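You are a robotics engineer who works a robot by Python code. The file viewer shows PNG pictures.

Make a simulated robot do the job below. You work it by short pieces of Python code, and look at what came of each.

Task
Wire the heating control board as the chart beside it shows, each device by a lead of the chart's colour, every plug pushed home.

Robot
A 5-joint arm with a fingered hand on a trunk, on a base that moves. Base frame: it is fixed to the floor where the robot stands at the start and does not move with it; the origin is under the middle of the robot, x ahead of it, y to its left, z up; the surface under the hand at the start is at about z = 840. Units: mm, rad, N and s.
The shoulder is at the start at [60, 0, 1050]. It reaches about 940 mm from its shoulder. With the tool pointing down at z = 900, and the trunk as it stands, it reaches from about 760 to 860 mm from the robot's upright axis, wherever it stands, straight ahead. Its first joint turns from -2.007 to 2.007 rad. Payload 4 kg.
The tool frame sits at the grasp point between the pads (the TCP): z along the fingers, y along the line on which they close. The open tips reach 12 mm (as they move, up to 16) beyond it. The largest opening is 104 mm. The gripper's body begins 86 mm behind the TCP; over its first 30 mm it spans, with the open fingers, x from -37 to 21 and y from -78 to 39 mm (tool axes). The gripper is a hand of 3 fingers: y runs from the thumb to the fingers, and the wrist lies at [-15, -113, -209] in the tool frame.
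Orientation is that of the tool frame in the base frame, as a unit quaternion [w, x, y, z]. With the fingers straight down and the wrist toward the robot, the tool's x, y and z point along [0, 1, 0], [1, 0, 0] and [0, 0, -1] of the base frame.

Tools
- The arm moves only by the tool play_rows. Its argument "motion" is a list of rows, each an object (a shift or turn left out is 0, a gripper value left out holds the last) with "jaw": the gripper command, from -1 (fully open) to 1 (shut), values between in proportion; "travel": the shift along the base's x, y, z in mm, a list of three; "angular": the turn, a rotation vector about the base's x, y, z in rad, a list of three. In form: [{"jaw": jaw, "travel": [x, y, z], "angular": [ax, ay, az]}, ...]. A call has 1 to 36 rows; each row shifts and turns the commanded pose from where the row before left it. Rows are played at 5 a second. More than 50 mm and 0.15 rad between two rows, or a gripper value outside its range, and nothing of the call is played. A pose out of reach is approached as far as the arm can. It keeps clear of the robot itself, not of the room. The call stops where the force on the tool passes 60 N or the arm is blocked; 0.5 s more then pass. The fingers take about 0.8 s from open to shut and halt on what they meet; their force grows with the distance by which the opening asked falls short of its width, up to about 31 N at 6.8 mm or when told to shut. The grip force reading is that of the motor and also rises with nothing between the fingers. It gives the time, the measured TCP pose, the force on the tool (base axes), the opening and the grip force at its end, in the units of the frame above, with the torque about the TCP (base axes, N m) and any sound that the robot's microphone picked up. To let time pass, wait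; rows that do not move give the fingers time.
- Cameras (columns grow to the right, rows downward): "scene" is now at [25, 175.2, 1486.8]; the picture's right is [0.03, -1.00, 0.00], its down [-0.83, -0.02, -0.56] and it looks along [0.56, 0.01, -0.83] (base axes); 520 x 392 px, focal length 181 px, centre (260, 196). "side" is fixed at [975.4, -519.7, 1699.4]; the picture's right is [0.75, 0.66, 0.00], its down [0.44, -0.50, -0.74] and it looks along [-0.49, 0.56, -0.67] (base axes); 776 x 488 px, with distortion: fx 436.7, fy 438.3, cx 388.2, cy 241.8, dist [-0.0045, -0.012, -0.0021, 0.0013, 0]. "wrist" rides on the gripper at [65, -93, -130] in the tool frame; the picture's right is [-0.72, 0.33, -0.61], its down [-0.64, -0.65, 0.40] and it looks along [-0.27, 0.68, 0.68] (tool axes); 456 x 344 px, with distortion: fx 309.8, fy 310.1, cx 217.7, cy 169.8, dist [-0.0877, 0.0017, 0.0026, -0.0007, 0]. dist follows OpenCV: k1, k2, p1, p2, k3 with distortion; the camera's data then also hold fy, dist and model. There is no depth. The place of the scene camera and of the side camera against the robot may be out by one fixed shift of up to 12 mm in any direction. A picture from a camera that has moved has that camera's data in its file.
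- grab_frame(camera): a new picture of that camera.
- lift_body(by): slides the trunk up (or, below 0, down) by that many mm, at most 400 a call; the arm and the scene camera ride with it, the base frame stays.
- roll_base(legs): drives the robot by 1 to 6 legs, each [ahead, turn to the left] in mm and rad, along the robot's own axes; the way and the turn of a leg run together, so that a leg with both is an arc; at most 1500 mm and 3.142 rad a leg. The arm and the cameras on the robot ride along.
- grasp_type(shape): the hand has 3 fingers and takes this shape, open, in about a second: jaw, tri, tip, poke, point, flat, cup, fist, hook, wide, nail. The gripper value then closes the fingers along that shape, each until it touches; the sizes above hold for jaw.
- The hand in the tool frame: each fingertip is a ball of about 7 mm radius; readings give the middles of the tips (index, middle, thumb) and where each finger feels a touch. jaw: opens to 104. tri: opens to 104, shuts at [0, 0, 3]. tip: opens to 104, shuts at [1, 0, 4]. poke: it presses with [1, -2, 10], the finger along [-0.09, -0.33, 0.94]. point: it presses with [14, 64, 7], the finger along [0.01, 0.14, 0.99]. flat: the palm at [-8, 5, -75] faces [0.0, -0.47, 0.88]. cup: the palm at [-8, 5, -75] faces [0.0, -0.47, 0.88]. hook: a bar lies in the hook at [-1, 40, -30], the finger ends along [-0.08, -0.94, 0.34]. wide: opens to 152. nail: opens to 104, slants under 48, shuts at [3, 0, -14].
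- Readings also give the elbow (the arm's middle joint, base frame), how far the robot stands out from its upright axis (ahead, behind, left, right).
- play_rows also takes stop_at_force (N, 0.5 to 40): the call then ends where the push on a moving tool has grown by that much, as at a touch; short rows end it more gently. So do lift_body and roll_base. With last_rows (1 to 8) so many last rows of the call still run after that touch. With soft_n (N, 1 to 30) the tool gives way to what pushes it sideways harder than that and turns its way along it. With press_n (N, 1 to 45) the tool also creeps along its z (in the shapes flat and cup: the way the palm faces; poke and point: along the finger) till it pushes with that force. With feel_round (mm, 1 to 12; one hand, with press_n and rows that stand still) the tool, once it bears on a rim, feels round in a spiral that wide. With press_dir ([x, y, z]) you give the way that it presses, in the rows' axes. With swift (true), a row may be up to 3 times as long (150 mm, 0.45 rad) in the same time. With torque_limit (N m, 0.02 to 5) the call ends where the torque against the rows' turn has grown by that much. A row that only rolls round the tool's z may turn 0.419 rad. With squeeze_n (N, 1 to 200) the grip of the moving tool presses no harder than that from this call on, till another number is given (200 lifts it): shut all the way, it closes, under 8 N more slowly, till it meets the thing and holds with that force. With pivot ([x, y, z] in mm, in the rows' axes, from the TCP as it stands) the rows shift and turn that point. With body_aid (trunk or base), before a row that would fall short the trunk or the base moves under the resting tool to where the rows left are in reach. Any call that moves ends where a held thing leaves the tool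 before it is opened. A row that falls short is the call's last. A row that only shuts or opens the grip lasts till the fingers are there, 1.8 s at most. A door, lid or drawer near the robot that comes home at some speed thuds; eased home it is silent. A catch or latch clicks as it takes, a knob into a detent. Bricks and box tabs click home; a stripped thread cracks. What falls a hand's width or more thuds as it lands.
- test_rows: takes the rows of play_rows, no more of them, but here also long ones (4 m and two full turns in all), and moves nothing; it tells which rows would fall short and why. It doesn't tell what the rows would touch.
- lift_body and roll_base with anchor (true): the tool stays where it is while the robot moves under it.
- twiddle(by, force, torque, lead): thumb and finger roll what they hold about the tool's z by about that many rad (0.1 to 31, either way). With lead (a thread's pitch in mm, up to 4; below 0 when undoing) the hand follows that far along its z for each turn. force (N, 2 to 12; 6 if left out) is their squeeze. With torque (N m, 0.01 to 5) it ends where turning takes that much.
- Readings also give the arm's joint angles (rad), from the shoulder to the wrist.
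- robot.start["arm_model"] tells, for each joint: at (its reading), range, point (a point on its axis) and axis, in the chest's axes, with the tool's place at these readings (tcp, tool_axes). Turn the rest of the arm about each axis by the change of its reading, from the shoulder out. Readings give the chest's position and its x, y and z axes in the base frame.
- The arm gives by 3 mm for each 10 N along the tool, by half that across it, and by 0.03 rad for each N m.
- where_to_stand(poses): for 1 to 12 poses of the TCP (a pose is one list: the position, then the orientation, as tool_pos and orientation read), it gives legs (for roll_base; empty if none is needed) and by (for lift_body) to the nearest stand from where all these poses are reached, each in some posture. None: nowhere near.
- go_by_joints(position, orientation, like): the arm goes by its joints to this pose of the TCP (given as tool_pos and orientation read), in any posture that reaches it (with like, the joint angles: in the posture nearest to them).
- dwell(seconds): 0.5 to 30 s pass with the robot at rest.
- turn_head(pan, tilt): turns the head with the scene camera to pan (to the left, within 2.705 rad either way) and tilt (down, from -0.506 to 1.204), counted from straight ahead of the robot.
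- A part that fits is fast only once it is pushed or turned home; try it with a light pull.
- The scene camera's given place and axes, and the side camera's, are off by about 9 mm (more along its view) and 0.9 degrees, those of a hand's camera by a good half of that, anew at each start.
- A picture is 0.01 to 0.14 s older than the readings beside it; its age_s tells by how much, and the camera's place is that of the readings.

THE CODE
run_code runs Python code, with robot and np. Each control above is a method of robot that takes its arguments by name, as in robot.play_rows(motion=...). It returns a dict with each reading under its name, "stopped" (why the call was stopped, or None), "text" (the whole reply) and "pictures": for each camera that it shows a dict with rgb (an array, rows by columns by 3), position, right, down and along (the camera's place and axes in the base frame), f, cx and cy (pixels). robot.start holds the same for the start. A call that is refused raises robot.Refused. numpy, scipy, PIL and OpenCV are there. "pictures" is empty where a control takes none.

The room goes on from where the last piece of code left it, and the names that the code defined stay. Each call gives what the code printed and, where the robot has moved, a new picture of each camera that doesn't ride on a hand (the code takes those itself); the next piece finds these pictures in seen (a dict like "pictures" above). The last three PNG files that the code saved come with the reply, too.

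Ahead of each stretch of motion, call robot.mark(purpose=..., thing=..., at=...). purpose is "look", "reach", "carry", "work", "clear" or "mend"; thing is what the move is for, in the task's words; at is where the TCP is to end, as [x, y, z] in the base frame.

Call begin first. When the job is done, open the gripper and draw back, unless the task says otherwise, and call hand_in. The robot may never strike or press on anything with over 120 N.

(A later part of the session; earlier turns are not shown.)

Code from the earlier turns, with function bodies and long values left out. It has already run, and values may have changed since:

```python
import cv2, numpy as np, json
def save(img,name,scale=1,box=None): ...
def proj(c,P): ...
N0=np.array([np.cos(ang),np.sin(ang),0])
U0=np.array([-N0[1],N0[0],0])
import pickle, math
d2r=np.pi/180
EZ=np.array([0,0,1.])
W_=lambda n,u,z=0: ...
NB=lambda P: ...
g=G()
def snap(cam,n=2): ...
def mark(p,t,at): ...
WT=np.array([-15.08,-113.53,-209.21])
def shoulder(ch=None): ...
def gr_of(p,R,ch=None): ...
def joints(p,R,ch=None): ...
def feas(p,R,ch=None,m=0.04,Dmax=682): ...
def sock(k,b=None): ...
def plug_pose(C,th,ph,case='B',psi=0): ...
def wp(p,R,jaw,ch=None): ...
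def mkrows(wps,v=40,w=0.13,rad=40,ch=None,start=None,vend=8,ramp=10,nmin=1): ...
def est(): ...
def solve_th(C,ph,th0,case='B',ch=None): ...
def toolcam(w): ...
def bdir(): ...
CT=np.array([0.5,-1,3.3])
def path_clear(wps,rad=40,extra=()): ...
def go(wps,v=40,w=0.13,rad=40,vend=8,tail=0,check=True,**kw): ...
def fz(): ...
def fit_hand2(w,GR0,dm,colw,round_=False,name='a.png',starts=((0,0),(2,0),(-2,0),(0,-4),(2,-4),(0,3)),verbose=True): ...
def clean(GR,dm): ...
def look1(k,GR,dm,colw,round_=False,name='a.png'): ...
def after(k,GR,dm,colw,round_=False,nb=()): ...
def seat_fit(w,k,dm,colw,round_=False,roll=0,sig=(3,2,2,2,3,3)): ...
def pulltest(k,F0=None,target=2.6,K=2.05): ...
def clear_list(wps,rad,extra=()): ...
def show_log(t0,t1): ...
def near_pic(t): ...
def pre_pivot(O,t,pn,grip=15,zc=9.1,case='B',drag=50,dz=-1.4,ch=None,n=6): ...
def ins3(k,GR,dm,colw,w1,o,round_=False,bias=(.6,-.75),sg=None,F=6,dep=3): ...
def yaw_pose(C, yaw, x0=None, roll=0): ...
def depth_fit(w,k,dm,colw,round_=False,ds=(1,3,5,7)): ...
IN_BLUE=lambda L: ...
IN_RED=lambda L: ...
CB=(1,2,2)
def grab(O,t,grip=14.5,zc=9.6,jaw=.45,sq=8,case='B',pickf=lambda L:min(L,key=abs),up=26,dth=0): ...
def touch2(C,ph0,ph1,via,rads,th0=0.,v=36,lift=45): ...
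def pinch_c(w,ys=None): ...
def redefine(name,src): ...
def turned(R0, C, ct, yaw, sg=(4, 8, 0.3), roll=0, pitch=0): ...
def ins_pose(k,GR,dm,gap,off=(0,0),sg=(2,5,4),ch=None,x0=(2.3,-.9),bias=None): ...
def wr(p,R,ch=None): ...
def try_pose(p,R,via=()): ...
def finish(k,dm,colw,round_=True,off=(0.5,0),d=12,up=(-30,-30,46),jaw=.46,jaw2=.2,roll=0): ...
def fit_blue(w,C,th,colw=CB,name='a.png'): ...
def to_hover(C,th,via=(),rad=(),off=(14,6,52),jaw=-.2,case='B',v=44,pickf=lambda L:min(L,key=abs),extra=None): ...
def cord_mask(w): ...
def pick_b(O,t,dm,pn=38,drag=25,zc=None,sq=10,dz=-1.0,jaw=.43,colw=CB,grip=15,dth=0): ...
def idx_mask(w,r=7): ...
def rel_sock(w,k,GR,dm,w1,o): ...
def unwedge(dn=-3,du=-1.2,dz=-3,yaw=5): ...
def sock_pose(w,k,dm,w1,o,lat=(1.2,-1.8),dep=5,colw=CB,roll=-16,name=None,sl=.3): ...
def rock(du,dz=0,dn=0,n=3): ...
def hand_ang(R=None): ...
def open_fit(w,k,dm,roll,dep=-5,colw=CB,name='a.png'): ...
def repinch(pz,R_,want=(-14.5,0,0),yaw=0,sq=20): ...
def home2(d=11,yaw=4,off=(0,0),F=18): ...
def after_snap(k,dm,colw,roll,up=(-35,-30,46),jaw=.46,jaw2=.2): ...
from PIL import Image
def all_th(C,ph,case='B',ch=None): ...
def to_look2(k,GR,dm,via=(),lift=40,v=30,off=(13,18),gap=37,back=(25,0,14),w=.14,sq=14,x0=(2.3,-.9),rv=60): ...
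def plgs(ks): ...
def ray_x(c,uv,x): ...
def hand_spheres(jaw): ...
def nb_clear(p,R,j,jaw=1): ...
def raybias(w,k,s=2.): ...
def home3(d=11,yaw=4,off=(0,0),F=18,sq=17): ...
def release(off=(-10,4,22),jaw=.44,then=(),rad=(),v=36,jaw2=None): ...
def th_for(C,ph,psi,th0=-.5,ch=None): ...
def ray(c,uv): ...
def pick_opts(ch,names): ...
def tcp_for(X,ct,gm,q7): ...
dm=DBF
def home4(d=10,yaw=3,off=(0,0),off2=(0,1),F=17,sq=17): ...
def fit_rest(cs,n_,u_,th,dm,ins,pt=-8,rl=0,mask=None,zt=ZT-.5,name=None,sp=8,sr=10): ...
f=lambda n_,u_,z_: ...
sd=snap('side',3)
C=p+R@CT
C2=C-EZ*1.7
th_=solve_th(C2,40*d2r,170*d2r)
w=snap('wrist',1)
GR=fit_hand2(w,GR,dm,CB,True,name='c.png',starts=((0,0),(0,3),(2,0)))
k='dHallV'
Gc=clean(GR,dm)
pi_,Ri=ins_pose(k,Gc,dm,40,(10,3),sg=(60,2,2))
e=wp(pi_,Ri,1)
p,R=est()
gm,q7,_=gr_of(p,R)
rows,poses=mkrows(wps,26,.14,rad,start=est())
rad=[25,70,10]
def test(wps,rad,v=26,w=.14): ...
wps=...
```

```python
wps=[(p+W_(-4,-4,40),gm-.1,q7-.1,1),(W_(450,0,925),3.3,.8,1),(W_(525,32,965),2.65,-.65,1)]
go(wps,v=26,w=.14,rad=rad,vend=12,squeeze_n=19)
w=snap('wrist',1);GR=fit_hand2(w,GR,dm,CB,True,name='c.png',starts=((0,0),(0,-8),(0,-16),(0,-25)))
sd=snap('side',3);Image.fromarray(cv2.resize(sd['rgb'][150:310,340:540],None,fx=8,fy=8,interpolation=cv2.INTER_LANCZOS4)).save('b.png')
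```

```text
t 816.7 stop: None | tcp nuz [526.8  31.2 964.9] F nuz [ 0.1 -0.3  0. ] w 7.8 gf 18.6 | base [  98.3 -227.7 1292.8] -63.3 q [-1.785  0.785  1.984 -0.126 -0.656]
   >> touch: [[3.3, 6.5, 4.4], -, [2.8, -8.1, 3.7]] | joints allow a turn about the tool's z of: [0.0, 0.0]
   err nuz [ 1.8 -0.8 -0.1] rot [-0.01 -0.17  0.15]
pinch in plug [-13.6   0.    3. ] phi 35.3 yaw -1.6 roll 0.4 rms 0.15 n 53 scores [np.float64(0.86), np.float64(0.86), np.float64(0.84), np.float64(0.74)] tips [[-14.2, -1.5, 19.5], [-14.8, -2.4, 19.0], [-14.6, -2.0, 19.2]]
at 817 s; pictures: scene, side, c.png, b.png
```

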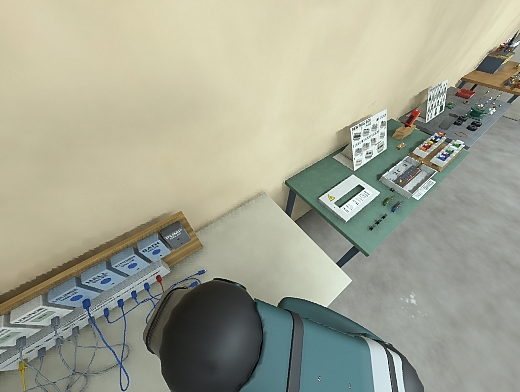

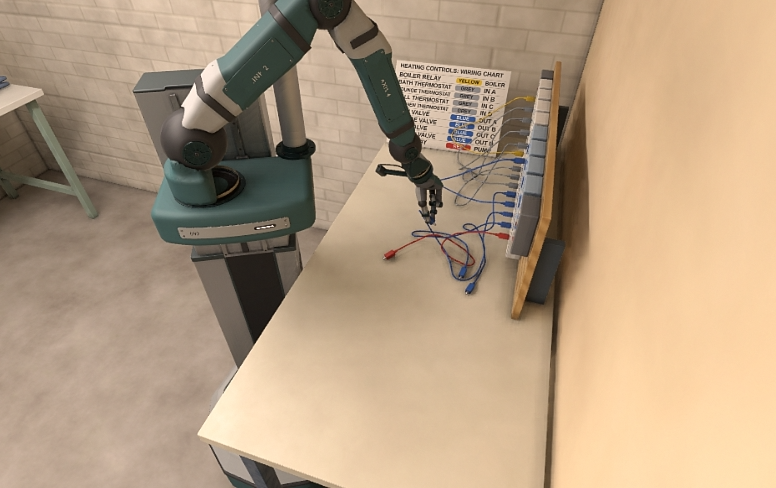

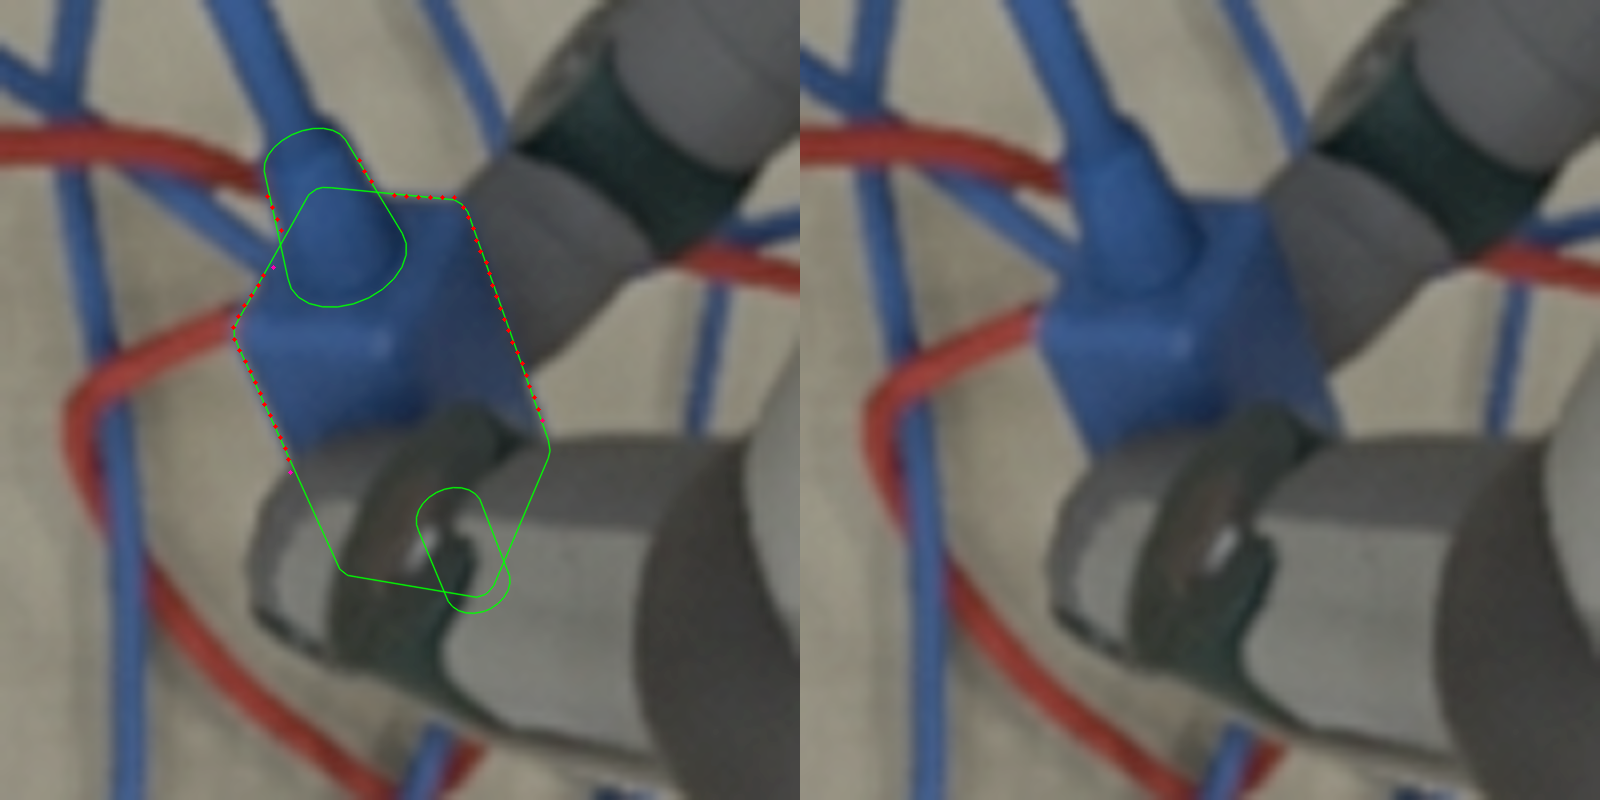

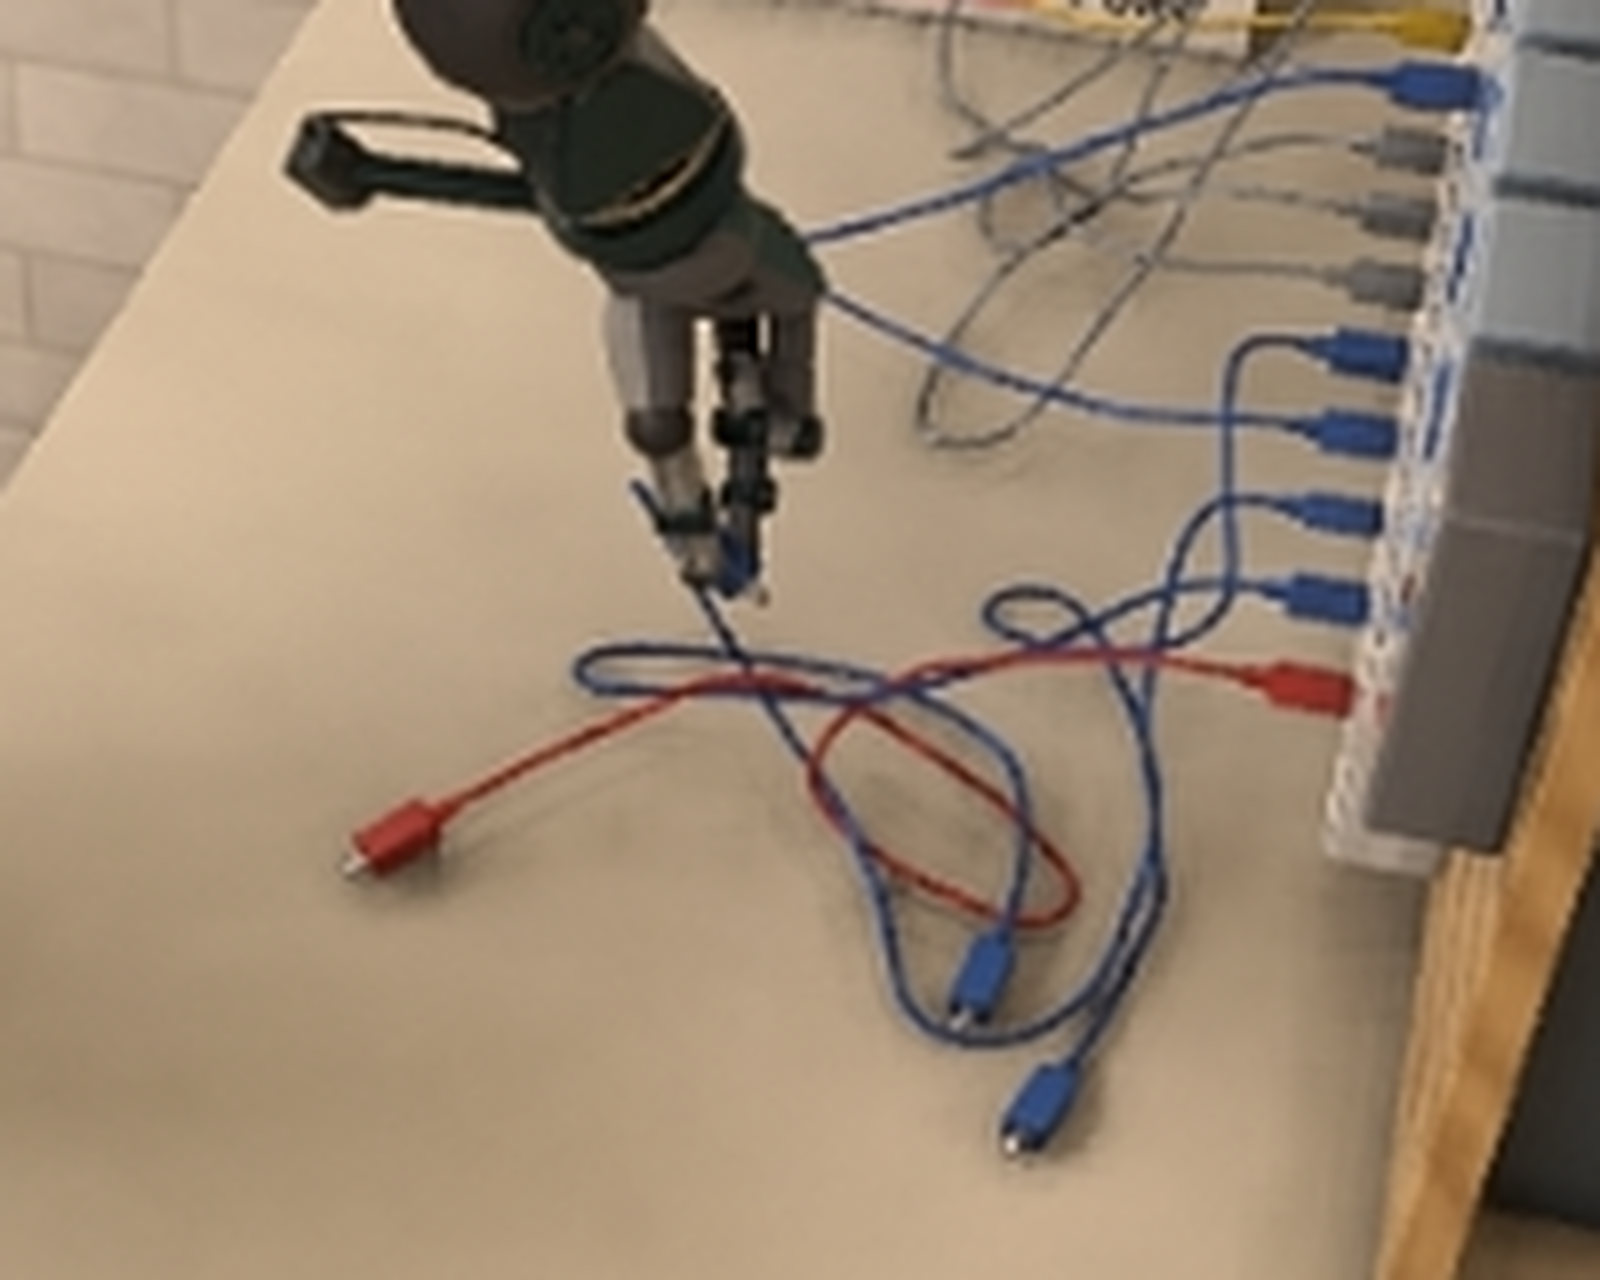

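```python
g.ab=(0,1,3.5);Gc=clean(GR,dm);pi_,Ri=ins_pose(k,Gc,dm,40,(10,3),sg=(60,2,2));e=wp(pi_,Ri,1);print(proj(toolcam(w),Ri.T@(sock(k)-pi_)).round())
wps=[(W_(600,95,1015),2.55,-1.0,1),(pi_-bdir()*22-U0*10,)+e[1:],e];rad=[50,20,10];print(test(wps,rad),path_clear(wps,rad))
go(wps,v=24,rad=rad,vend=5,squeeze_n=16)
w1,GR,o=look1(k,GR,dm,CB,True);g.w1=w1;print(o,raybias(w1,k));save(w1['rgb'],'b.png',2)
sd=snap('side',3);Image.fromarray(cv2.resize(sd['rgb'][150:310,340:540],None,fx=8,fy=8,interpolation=cv2.INTER_LANCZOS4)).save('c.png')
```

```text
[[210. 302.]]
(10, 'every row is in reach', [[-1.85, 0.89, 1.45, 0.15, -1.16], [-1.85, 0.97, 1.29, 0.23, -1.18]]) (52.7, 'dev', array([  0., -12.,   3.]))
t 819.8 stop: None | tcp nuz [ 673.6  182.9 1053.8] F nuz [ 0.8 -0.  -0.6] w 8.5 gf 16.1 | base [  98.3 -227.7 1292.9] -63.3 q [-1.845  0.97   1.288  0.232 -1.18 ]
   >> touch: [[2.2, 8.0, 4.5], -, [1.1, -7.9, 3.2]] | joints allow a turn about the tool's z of: [0.0, 0.0]
   err nuz [-0.8 -1.2 -0.4] rot [-0.03  0.03  0.08]
pinch in plug [-14.1  -0.1   3.1] phi 33.0 yaw -0.9 roll -1.2 rms 0.18 n 52 scores [np.float64(0.89), np.float64(0.89), np.float64(0.89)] tips [[-16.6, -1.1, 19.2], [-16.5, -1.1, 19.2], [-16.4, -0.9, 19.2]]
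    dHallV du -0.0 dz 1.4 area 34 size 6.8 x 6.6 True
  tip-model [-36.5  11.2   3.5] mis [-17.    3.3   3.9]
[-0.011  1.447] [ 0.673 -1.085]
at 821 s; pictures: scene, side, a.png, b.png, c.png
```

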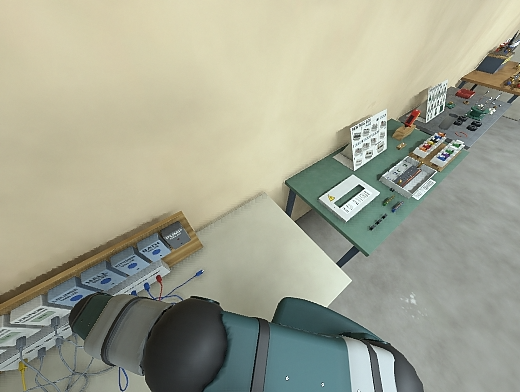

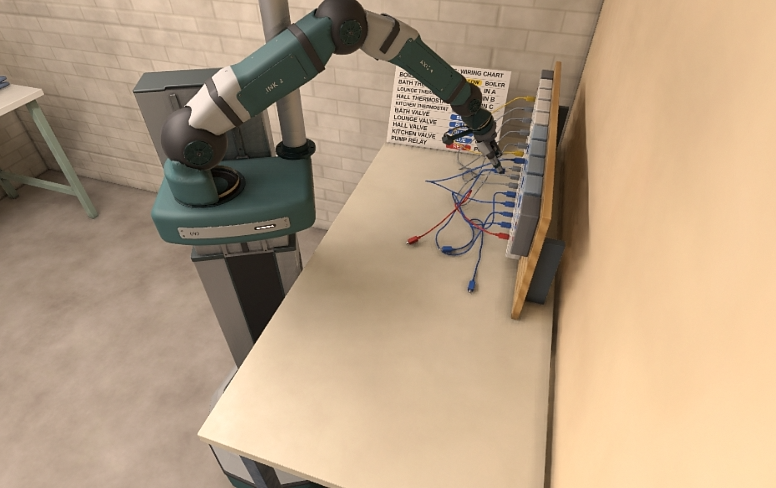

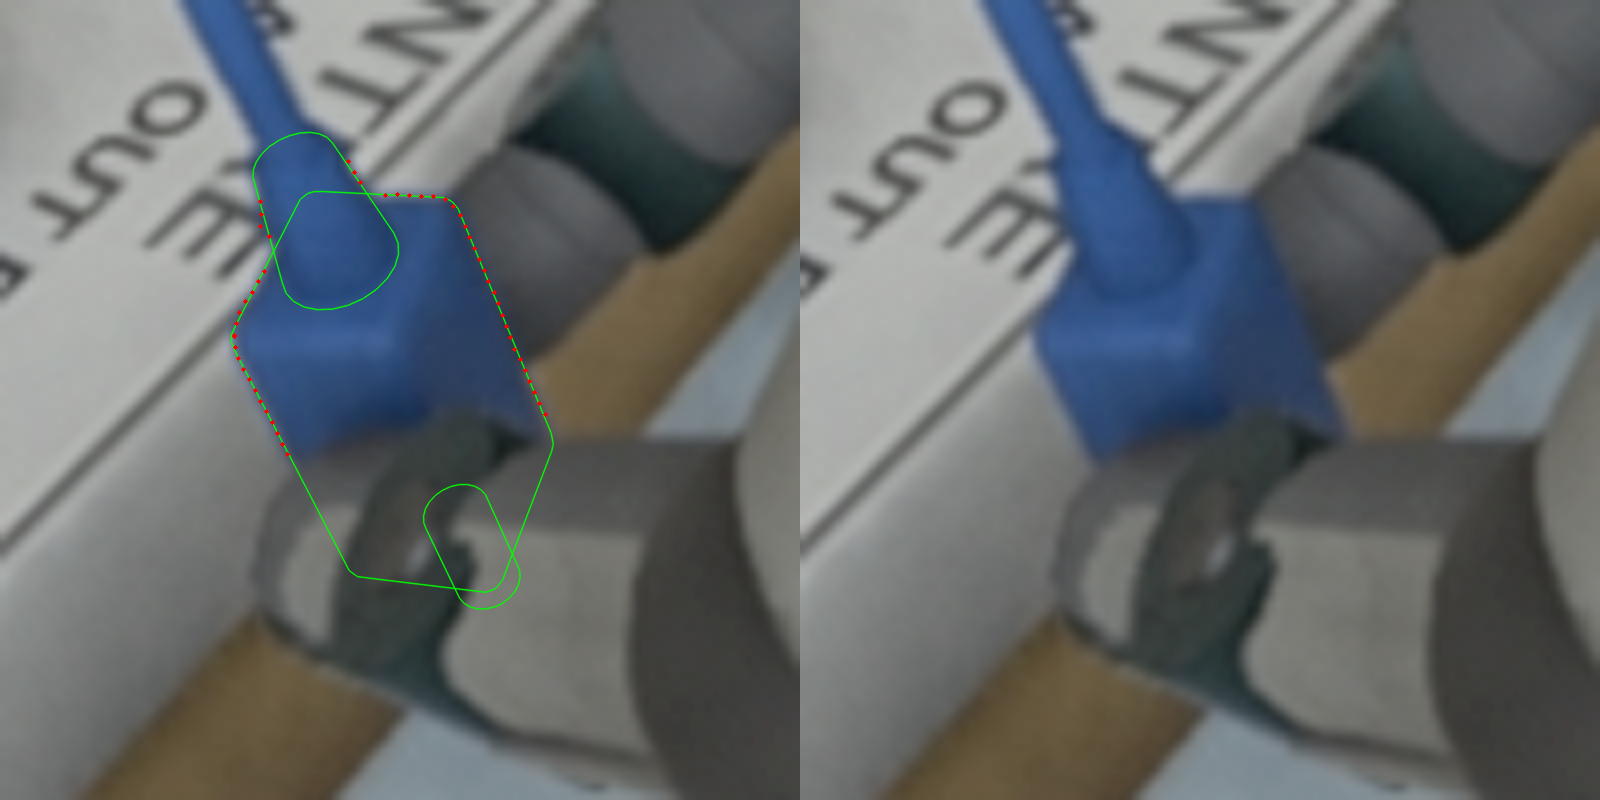

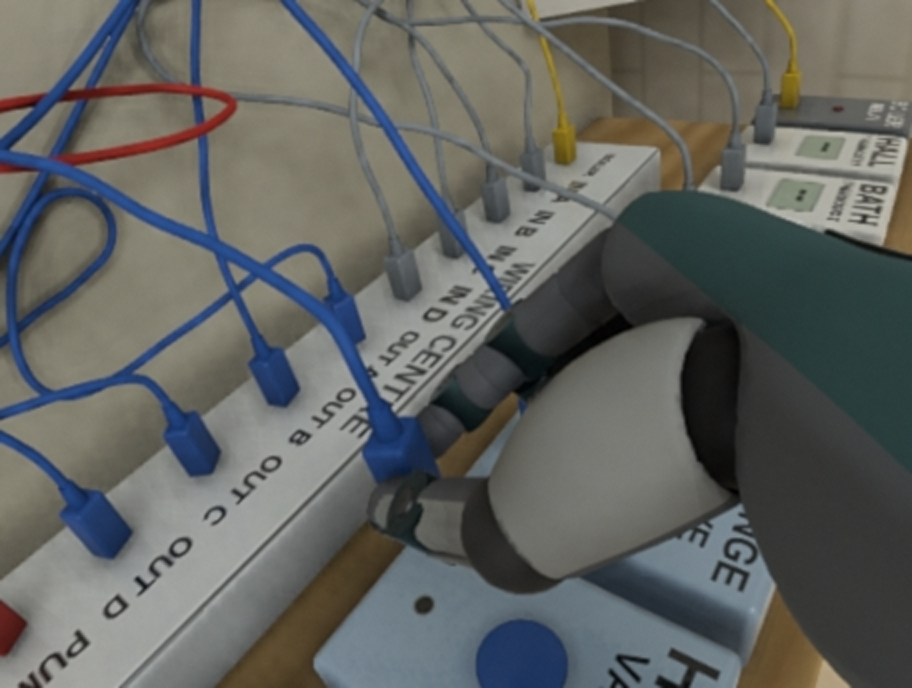

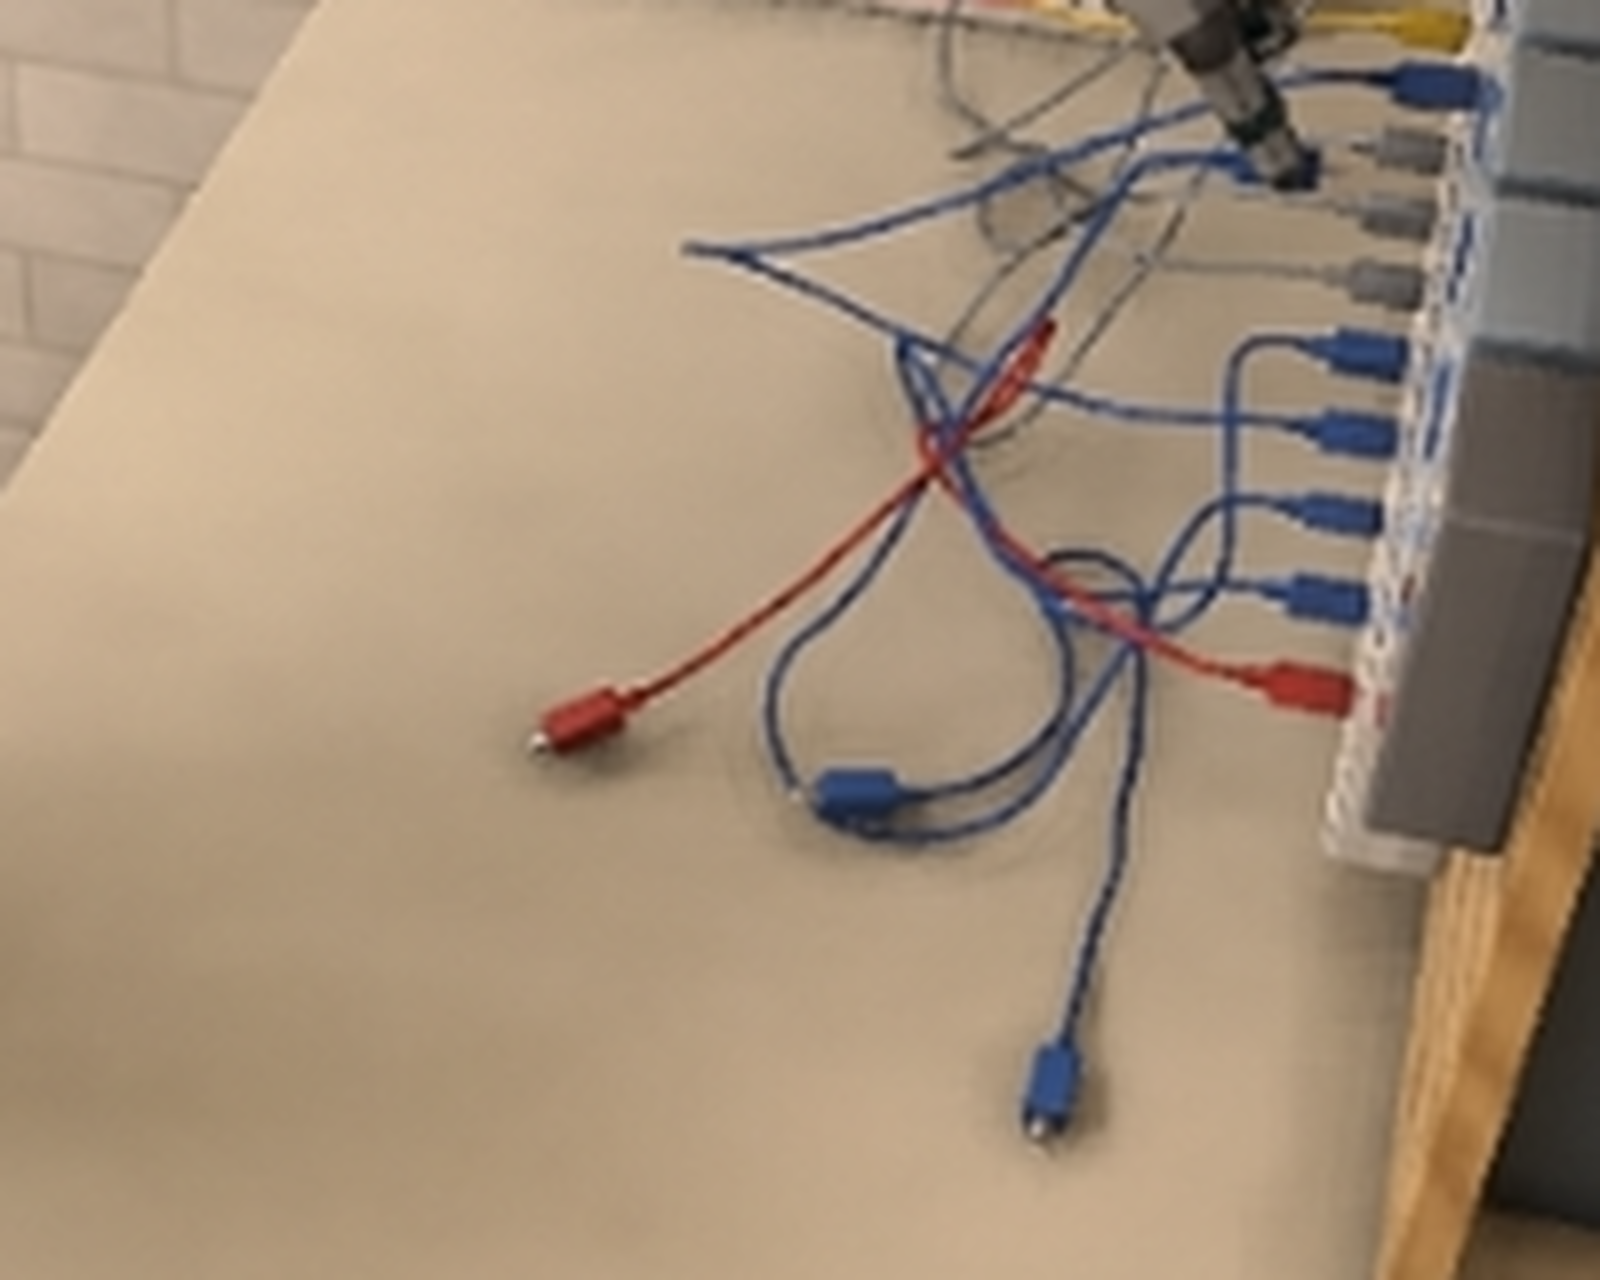

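```python
ok=ins3(k,GR,dm,CB,w1,o,True,bias=(.8,-1.2))
if ok:
    GR=after(k,g.GR,dm,CB,True);rel_sock(g.w,k,GR,dm,w1,o)
    save(g.w['rgb'],'c.png',2)
```

```text
planned mis [-20.1   1.    3.5]
t 822.4 stop: None | tcp nuz [ 706.6  175.4 1051.1] F nuz [-0.7 -0.  -0.4] w 8.5 gf 16.1 | base [  98.3 -227.7 1292.8] -63.3 q [-1.808  1.061  1.093  0.401 -1.204]
   >> touch: [[1.5, 6.9, 4.1], -, [1.2, -7.8, 2.4]] | joints allow a turn about the tool's z of: [0.0, 0.0]
   err nuz [0.7 1.2 0.3] rot [-0.02  0.14 -0.1 ]
pinch in plug [-13.9  -0.1   3.3] phi 33.9 yaw -0.4 roll -2.1 rms 0.13 n 52 scores [np.float64(0.91), np.float64(0.91), np.float64(0.91)] tips [[-16.1, -1.1, 19.2], [-16.3, -1.2, 19.2], [-16.3, -1.1, 19.3]]
  align [  0.5    0.5    0.97 977.06] True tip-model [-5.   2.4 -0.6] aim [1.3 0.7] need [-1.2  1.3] mis [-20.1  -0.1   3.2]
t 824.3 stop: stopped in row 6: the force on the tool changed by as much as was asked; the commanded pose now lies on the row's line, as far along as the tool got | tcp nuz [ 717.8  173.5 1051.5] F nuz [-3.7  1.  -0.6] w 8.8 gf 16.4 | base [  98.  -227.5 1292.8] -63.3 q [-1.796  1.091  1.03   0.436 -1.208]
   >> touch: [[1.7, 6.9, 4.4], -, [2.2, -8.4, 3.3]] | joints allow a turn about the tool's z of: [0.0, 0.0] | stopped in row 6: the force on the tool changed by as much as was asked; the commanded pose now lies on the row's line, as far along as the tool got
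   err nuz [-9.6  0.1 -0.7] rot [-0.09  0.03  0.54]
  rise -0.0 tip-socket [ 4.5 -0.2  0.7]
pinch in plug [-12.9   0.2   2.6] phi 36.4 yaw 1.6 roll -1.7 rms 0.19 n 49 scores [np.float64(0.87), np.float64(0.86), np.float64(0.85), np.float64(0.85)] tips [[-14.8, -0.6, 19.1], [-15.0, -0.7, 19.2], [-15.1, -0.9, 19.1]]
tip-socket [ 3.3 -0.  -0.1] mis [-22.   -2.9   3.9] cam [ 4.6  2.6 -1.1] align [  1.5   -0.5    0.94 628.38] []
  depth 4.6 tip-sock [ 1.1 -2. ] q 0.94
at 824 s; pictures: scene, side, a.png, b.png, c.png
```

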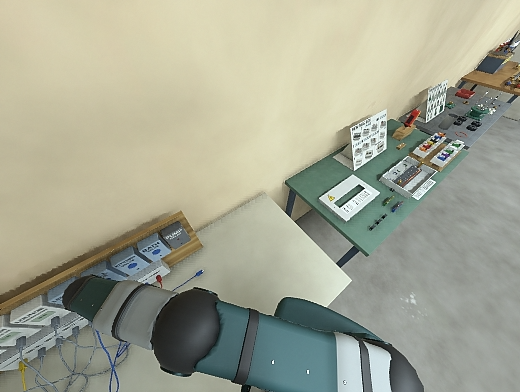

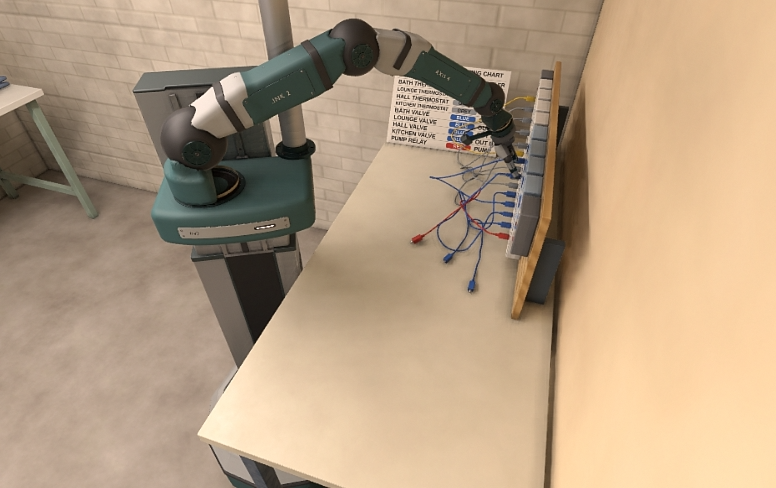

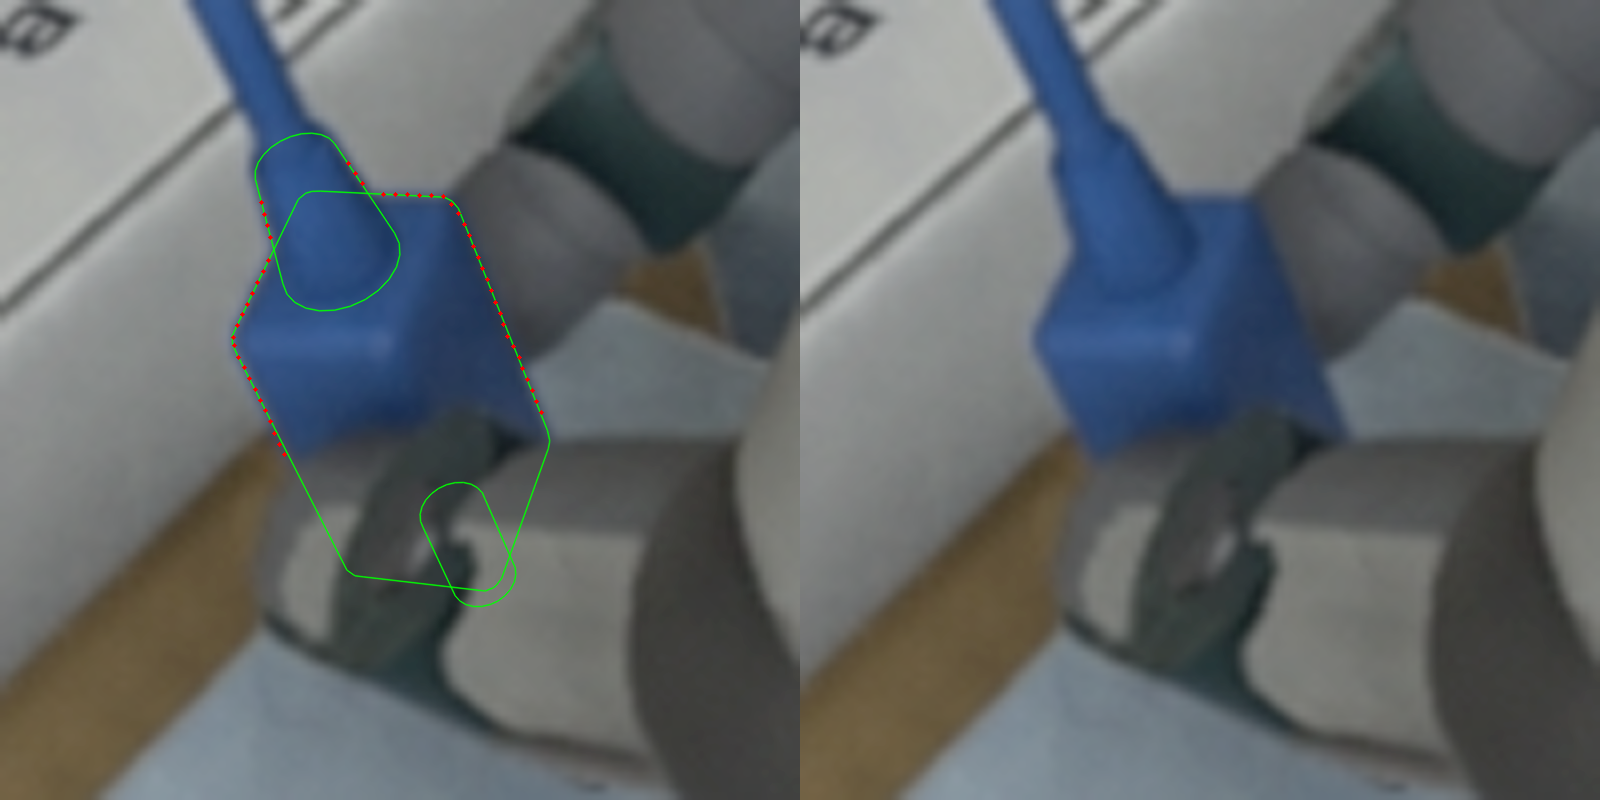

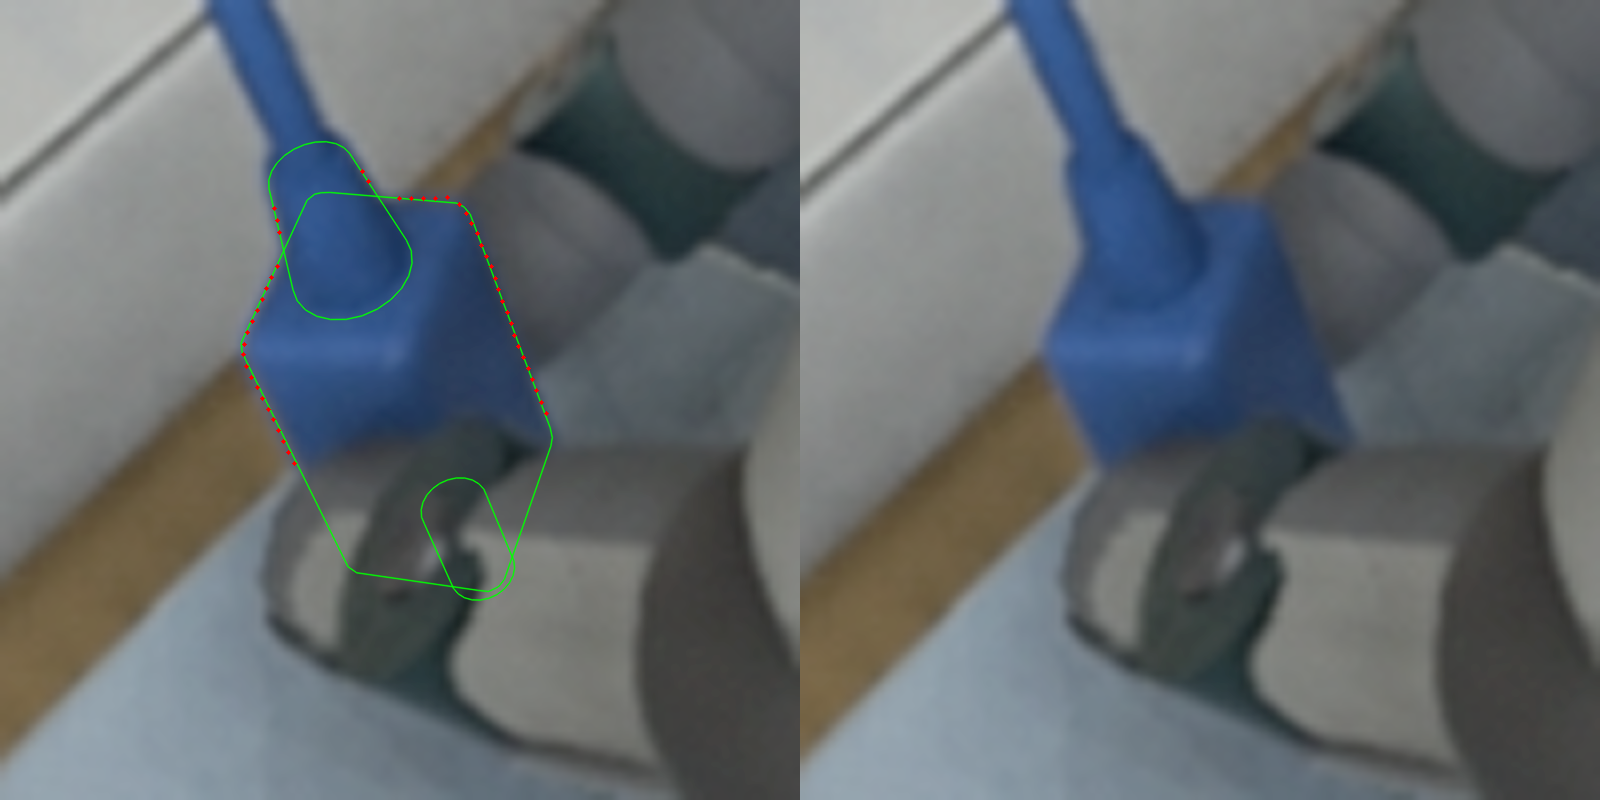

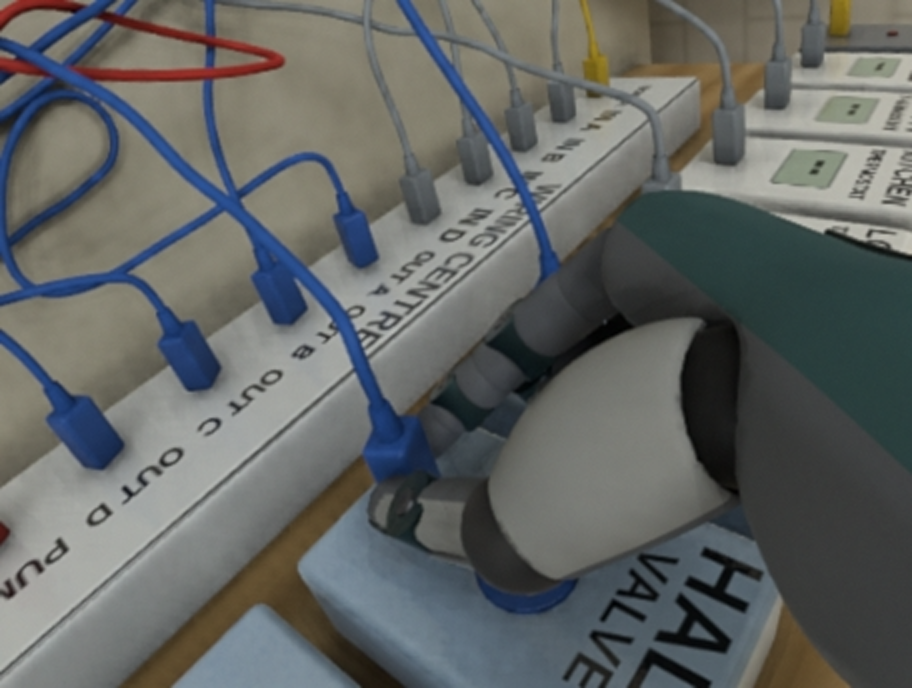

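```python
sn=home4(d=11,yaw=3,off=(1.8,-.8),off2=(.8,0),sq=17)
GR2=after(k,GR,dm,CB,True);rel_sock(g.w,k,GR2,dm,w1,o)
```

```text
turn roll,pitch,yaw [-0.7  2.2  3. ]
t 825.7 stop: None | tcp nuz [ 726.   176.  1052.3] F nuz [-9.6 -0.7  1.3] w 8.9 gf 16.9 | base [  96.9 -228.5 1293.4] -63.3 q [-1.792  1.103  1.019  0.417 -1.264]
   >> touch: [[3.3, 7.3, 4.2], -, [2.8, -8.0, 2.8]] | joints allow a turn about the tool's z of: [0.0, 0.0] | heard: snap
   err nuz [-2.6  0.   1.7] rot [ 0.05  0.11 -0.02]
   T [ 0.012  0.027 -0.09 ] [[3.5, 9.7, 3.7], [-8.8, -2.6, -58.8], [3.6, -12.6, 2.2]]
pinch in plug [-12.5  -0.    3.5] phi 38.7 yaw -0.5 roll -2.6 rms 0.23 n 55 scores [np.float64(0.81), np.float64(0.81), np.float64(0.81), np.float64(0.8)] tips [[-11.7, -1.3, 19.7], [-12.0, -1.6, 19.7], [-12.0, -1.6, 19.6]]
tip-socket [ 9.8  1.8 -0.3] mis [-23.7  -2.2   3.6] cam [10.   0.9 -0.4] align [ -0.75   0.5    0.87 482.69] []
  depth 10.0 tip-sock [ 1.7 -2.3] q 0.87
at 826 s; pictures: scene, side, b.png
```

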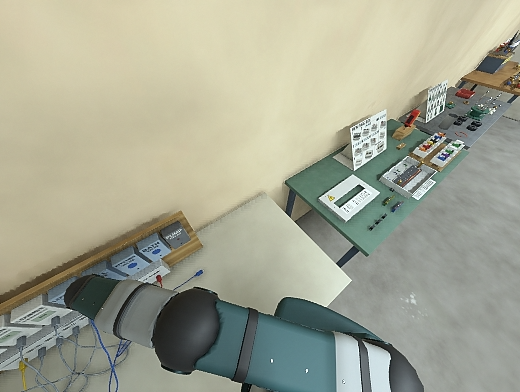

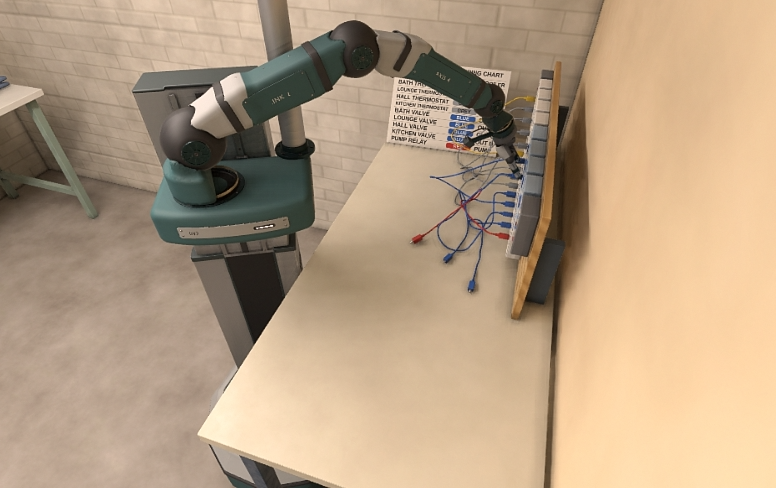

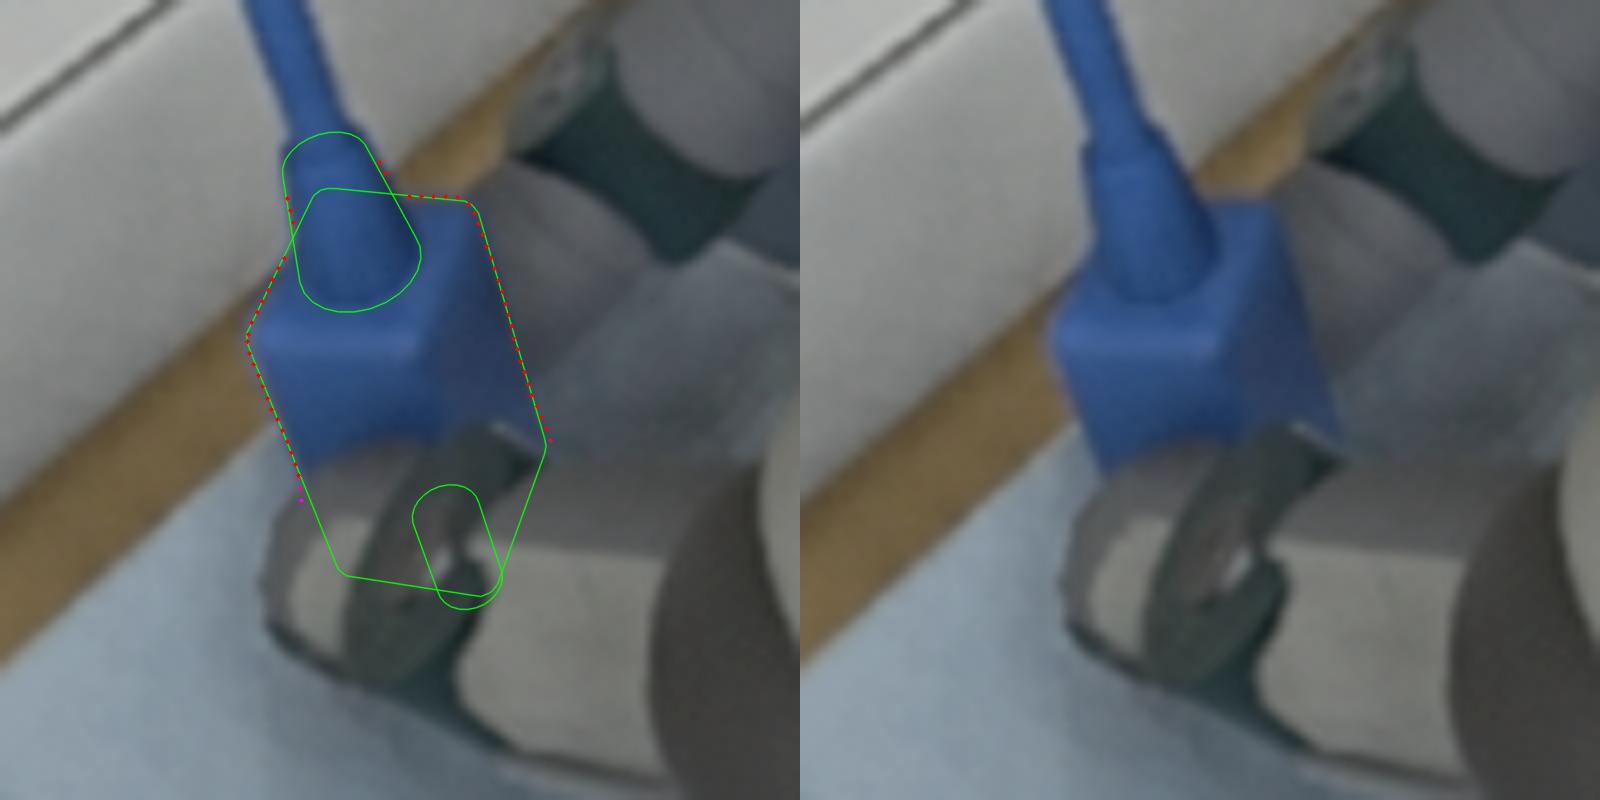

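```python
p,R=est();gm,q7,_=gr_of(p,R);mark('work',g.thing,p-bdir()*8)
r=go([(p-bdir()*8.5-EZ*.5,gm,q7,1)],v=4,vend=3,tail=2);Fp=NB(np.array(r['mean force']));print(Fp)
if Fp[0]>1.5:
    p,gm,q7=release()
    go([(p+W_(-14,3,20),gm,q7,.44),(p+W_(-40,-22,44),gm,q7,.2)],v=25,rad=15,vend=14)
    w=snap('wrist',1);Image.fromarray(seat_fit(w,k,dm,CB,True,roll=-22*d2r,sig=(3,2,2,12,3,3))).save('a.png');save(w['rgb'],'b.png',2);g.wl=w
sd=snap('side',5);sc=snap('scene',4);Image.fromarray(cv2.resize(sd['rgb'][150:310,380:540],None,fx=8,fy=8,interpolation=cv2.INTER_LANCZOS4)).save('c.png')
```

```text
t 827.1 stop: None | tcp nuz [ 722.2  175.1 1051.1] F nuz [ 3.9 -1.2  0.9] w 8.7 gf 17.1 | base [  99.4 -226.8 1293.4] -63.3 q [-1.798  1.087  1.051  0.396 -1.267]
   >> mean force: [4.22, -0.11, 1.76] | touch: [[4.0, 6.7, 4.5], -, [2.2, -7.9, 2.8]] | joints allow a turn about the tool's z of: [0.0, 0.0]
   err nuz [ 3.4 -1.   0.1] rot [-0.   -0.18 -0.1 ]
[ 3.804 -1.831  1.76 ]
t 830.6 stop: None | tcp nuz [ 678.9  154.1 1093.8] F nuz [ 0.4  0.8 -0.2] w 42.0 gf 0.1 | base [  98.3 -227.1 1293.4] -63.3 q [-1.812  0.871  1.34   0.323 -1.269]
   >> joints allow a turn about the tool's z of: [0.0, 0.0]
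   err nuz [-5.6  0.8 -0.7] rot [ 0.25 -0.15  0.31]
dHallV offset [ 0.7  0.6  1.4 -3.6 -1.3  1.9] rms 0.15
at 831 s; pictures: scene, side, a.png, b.png, c.png
```

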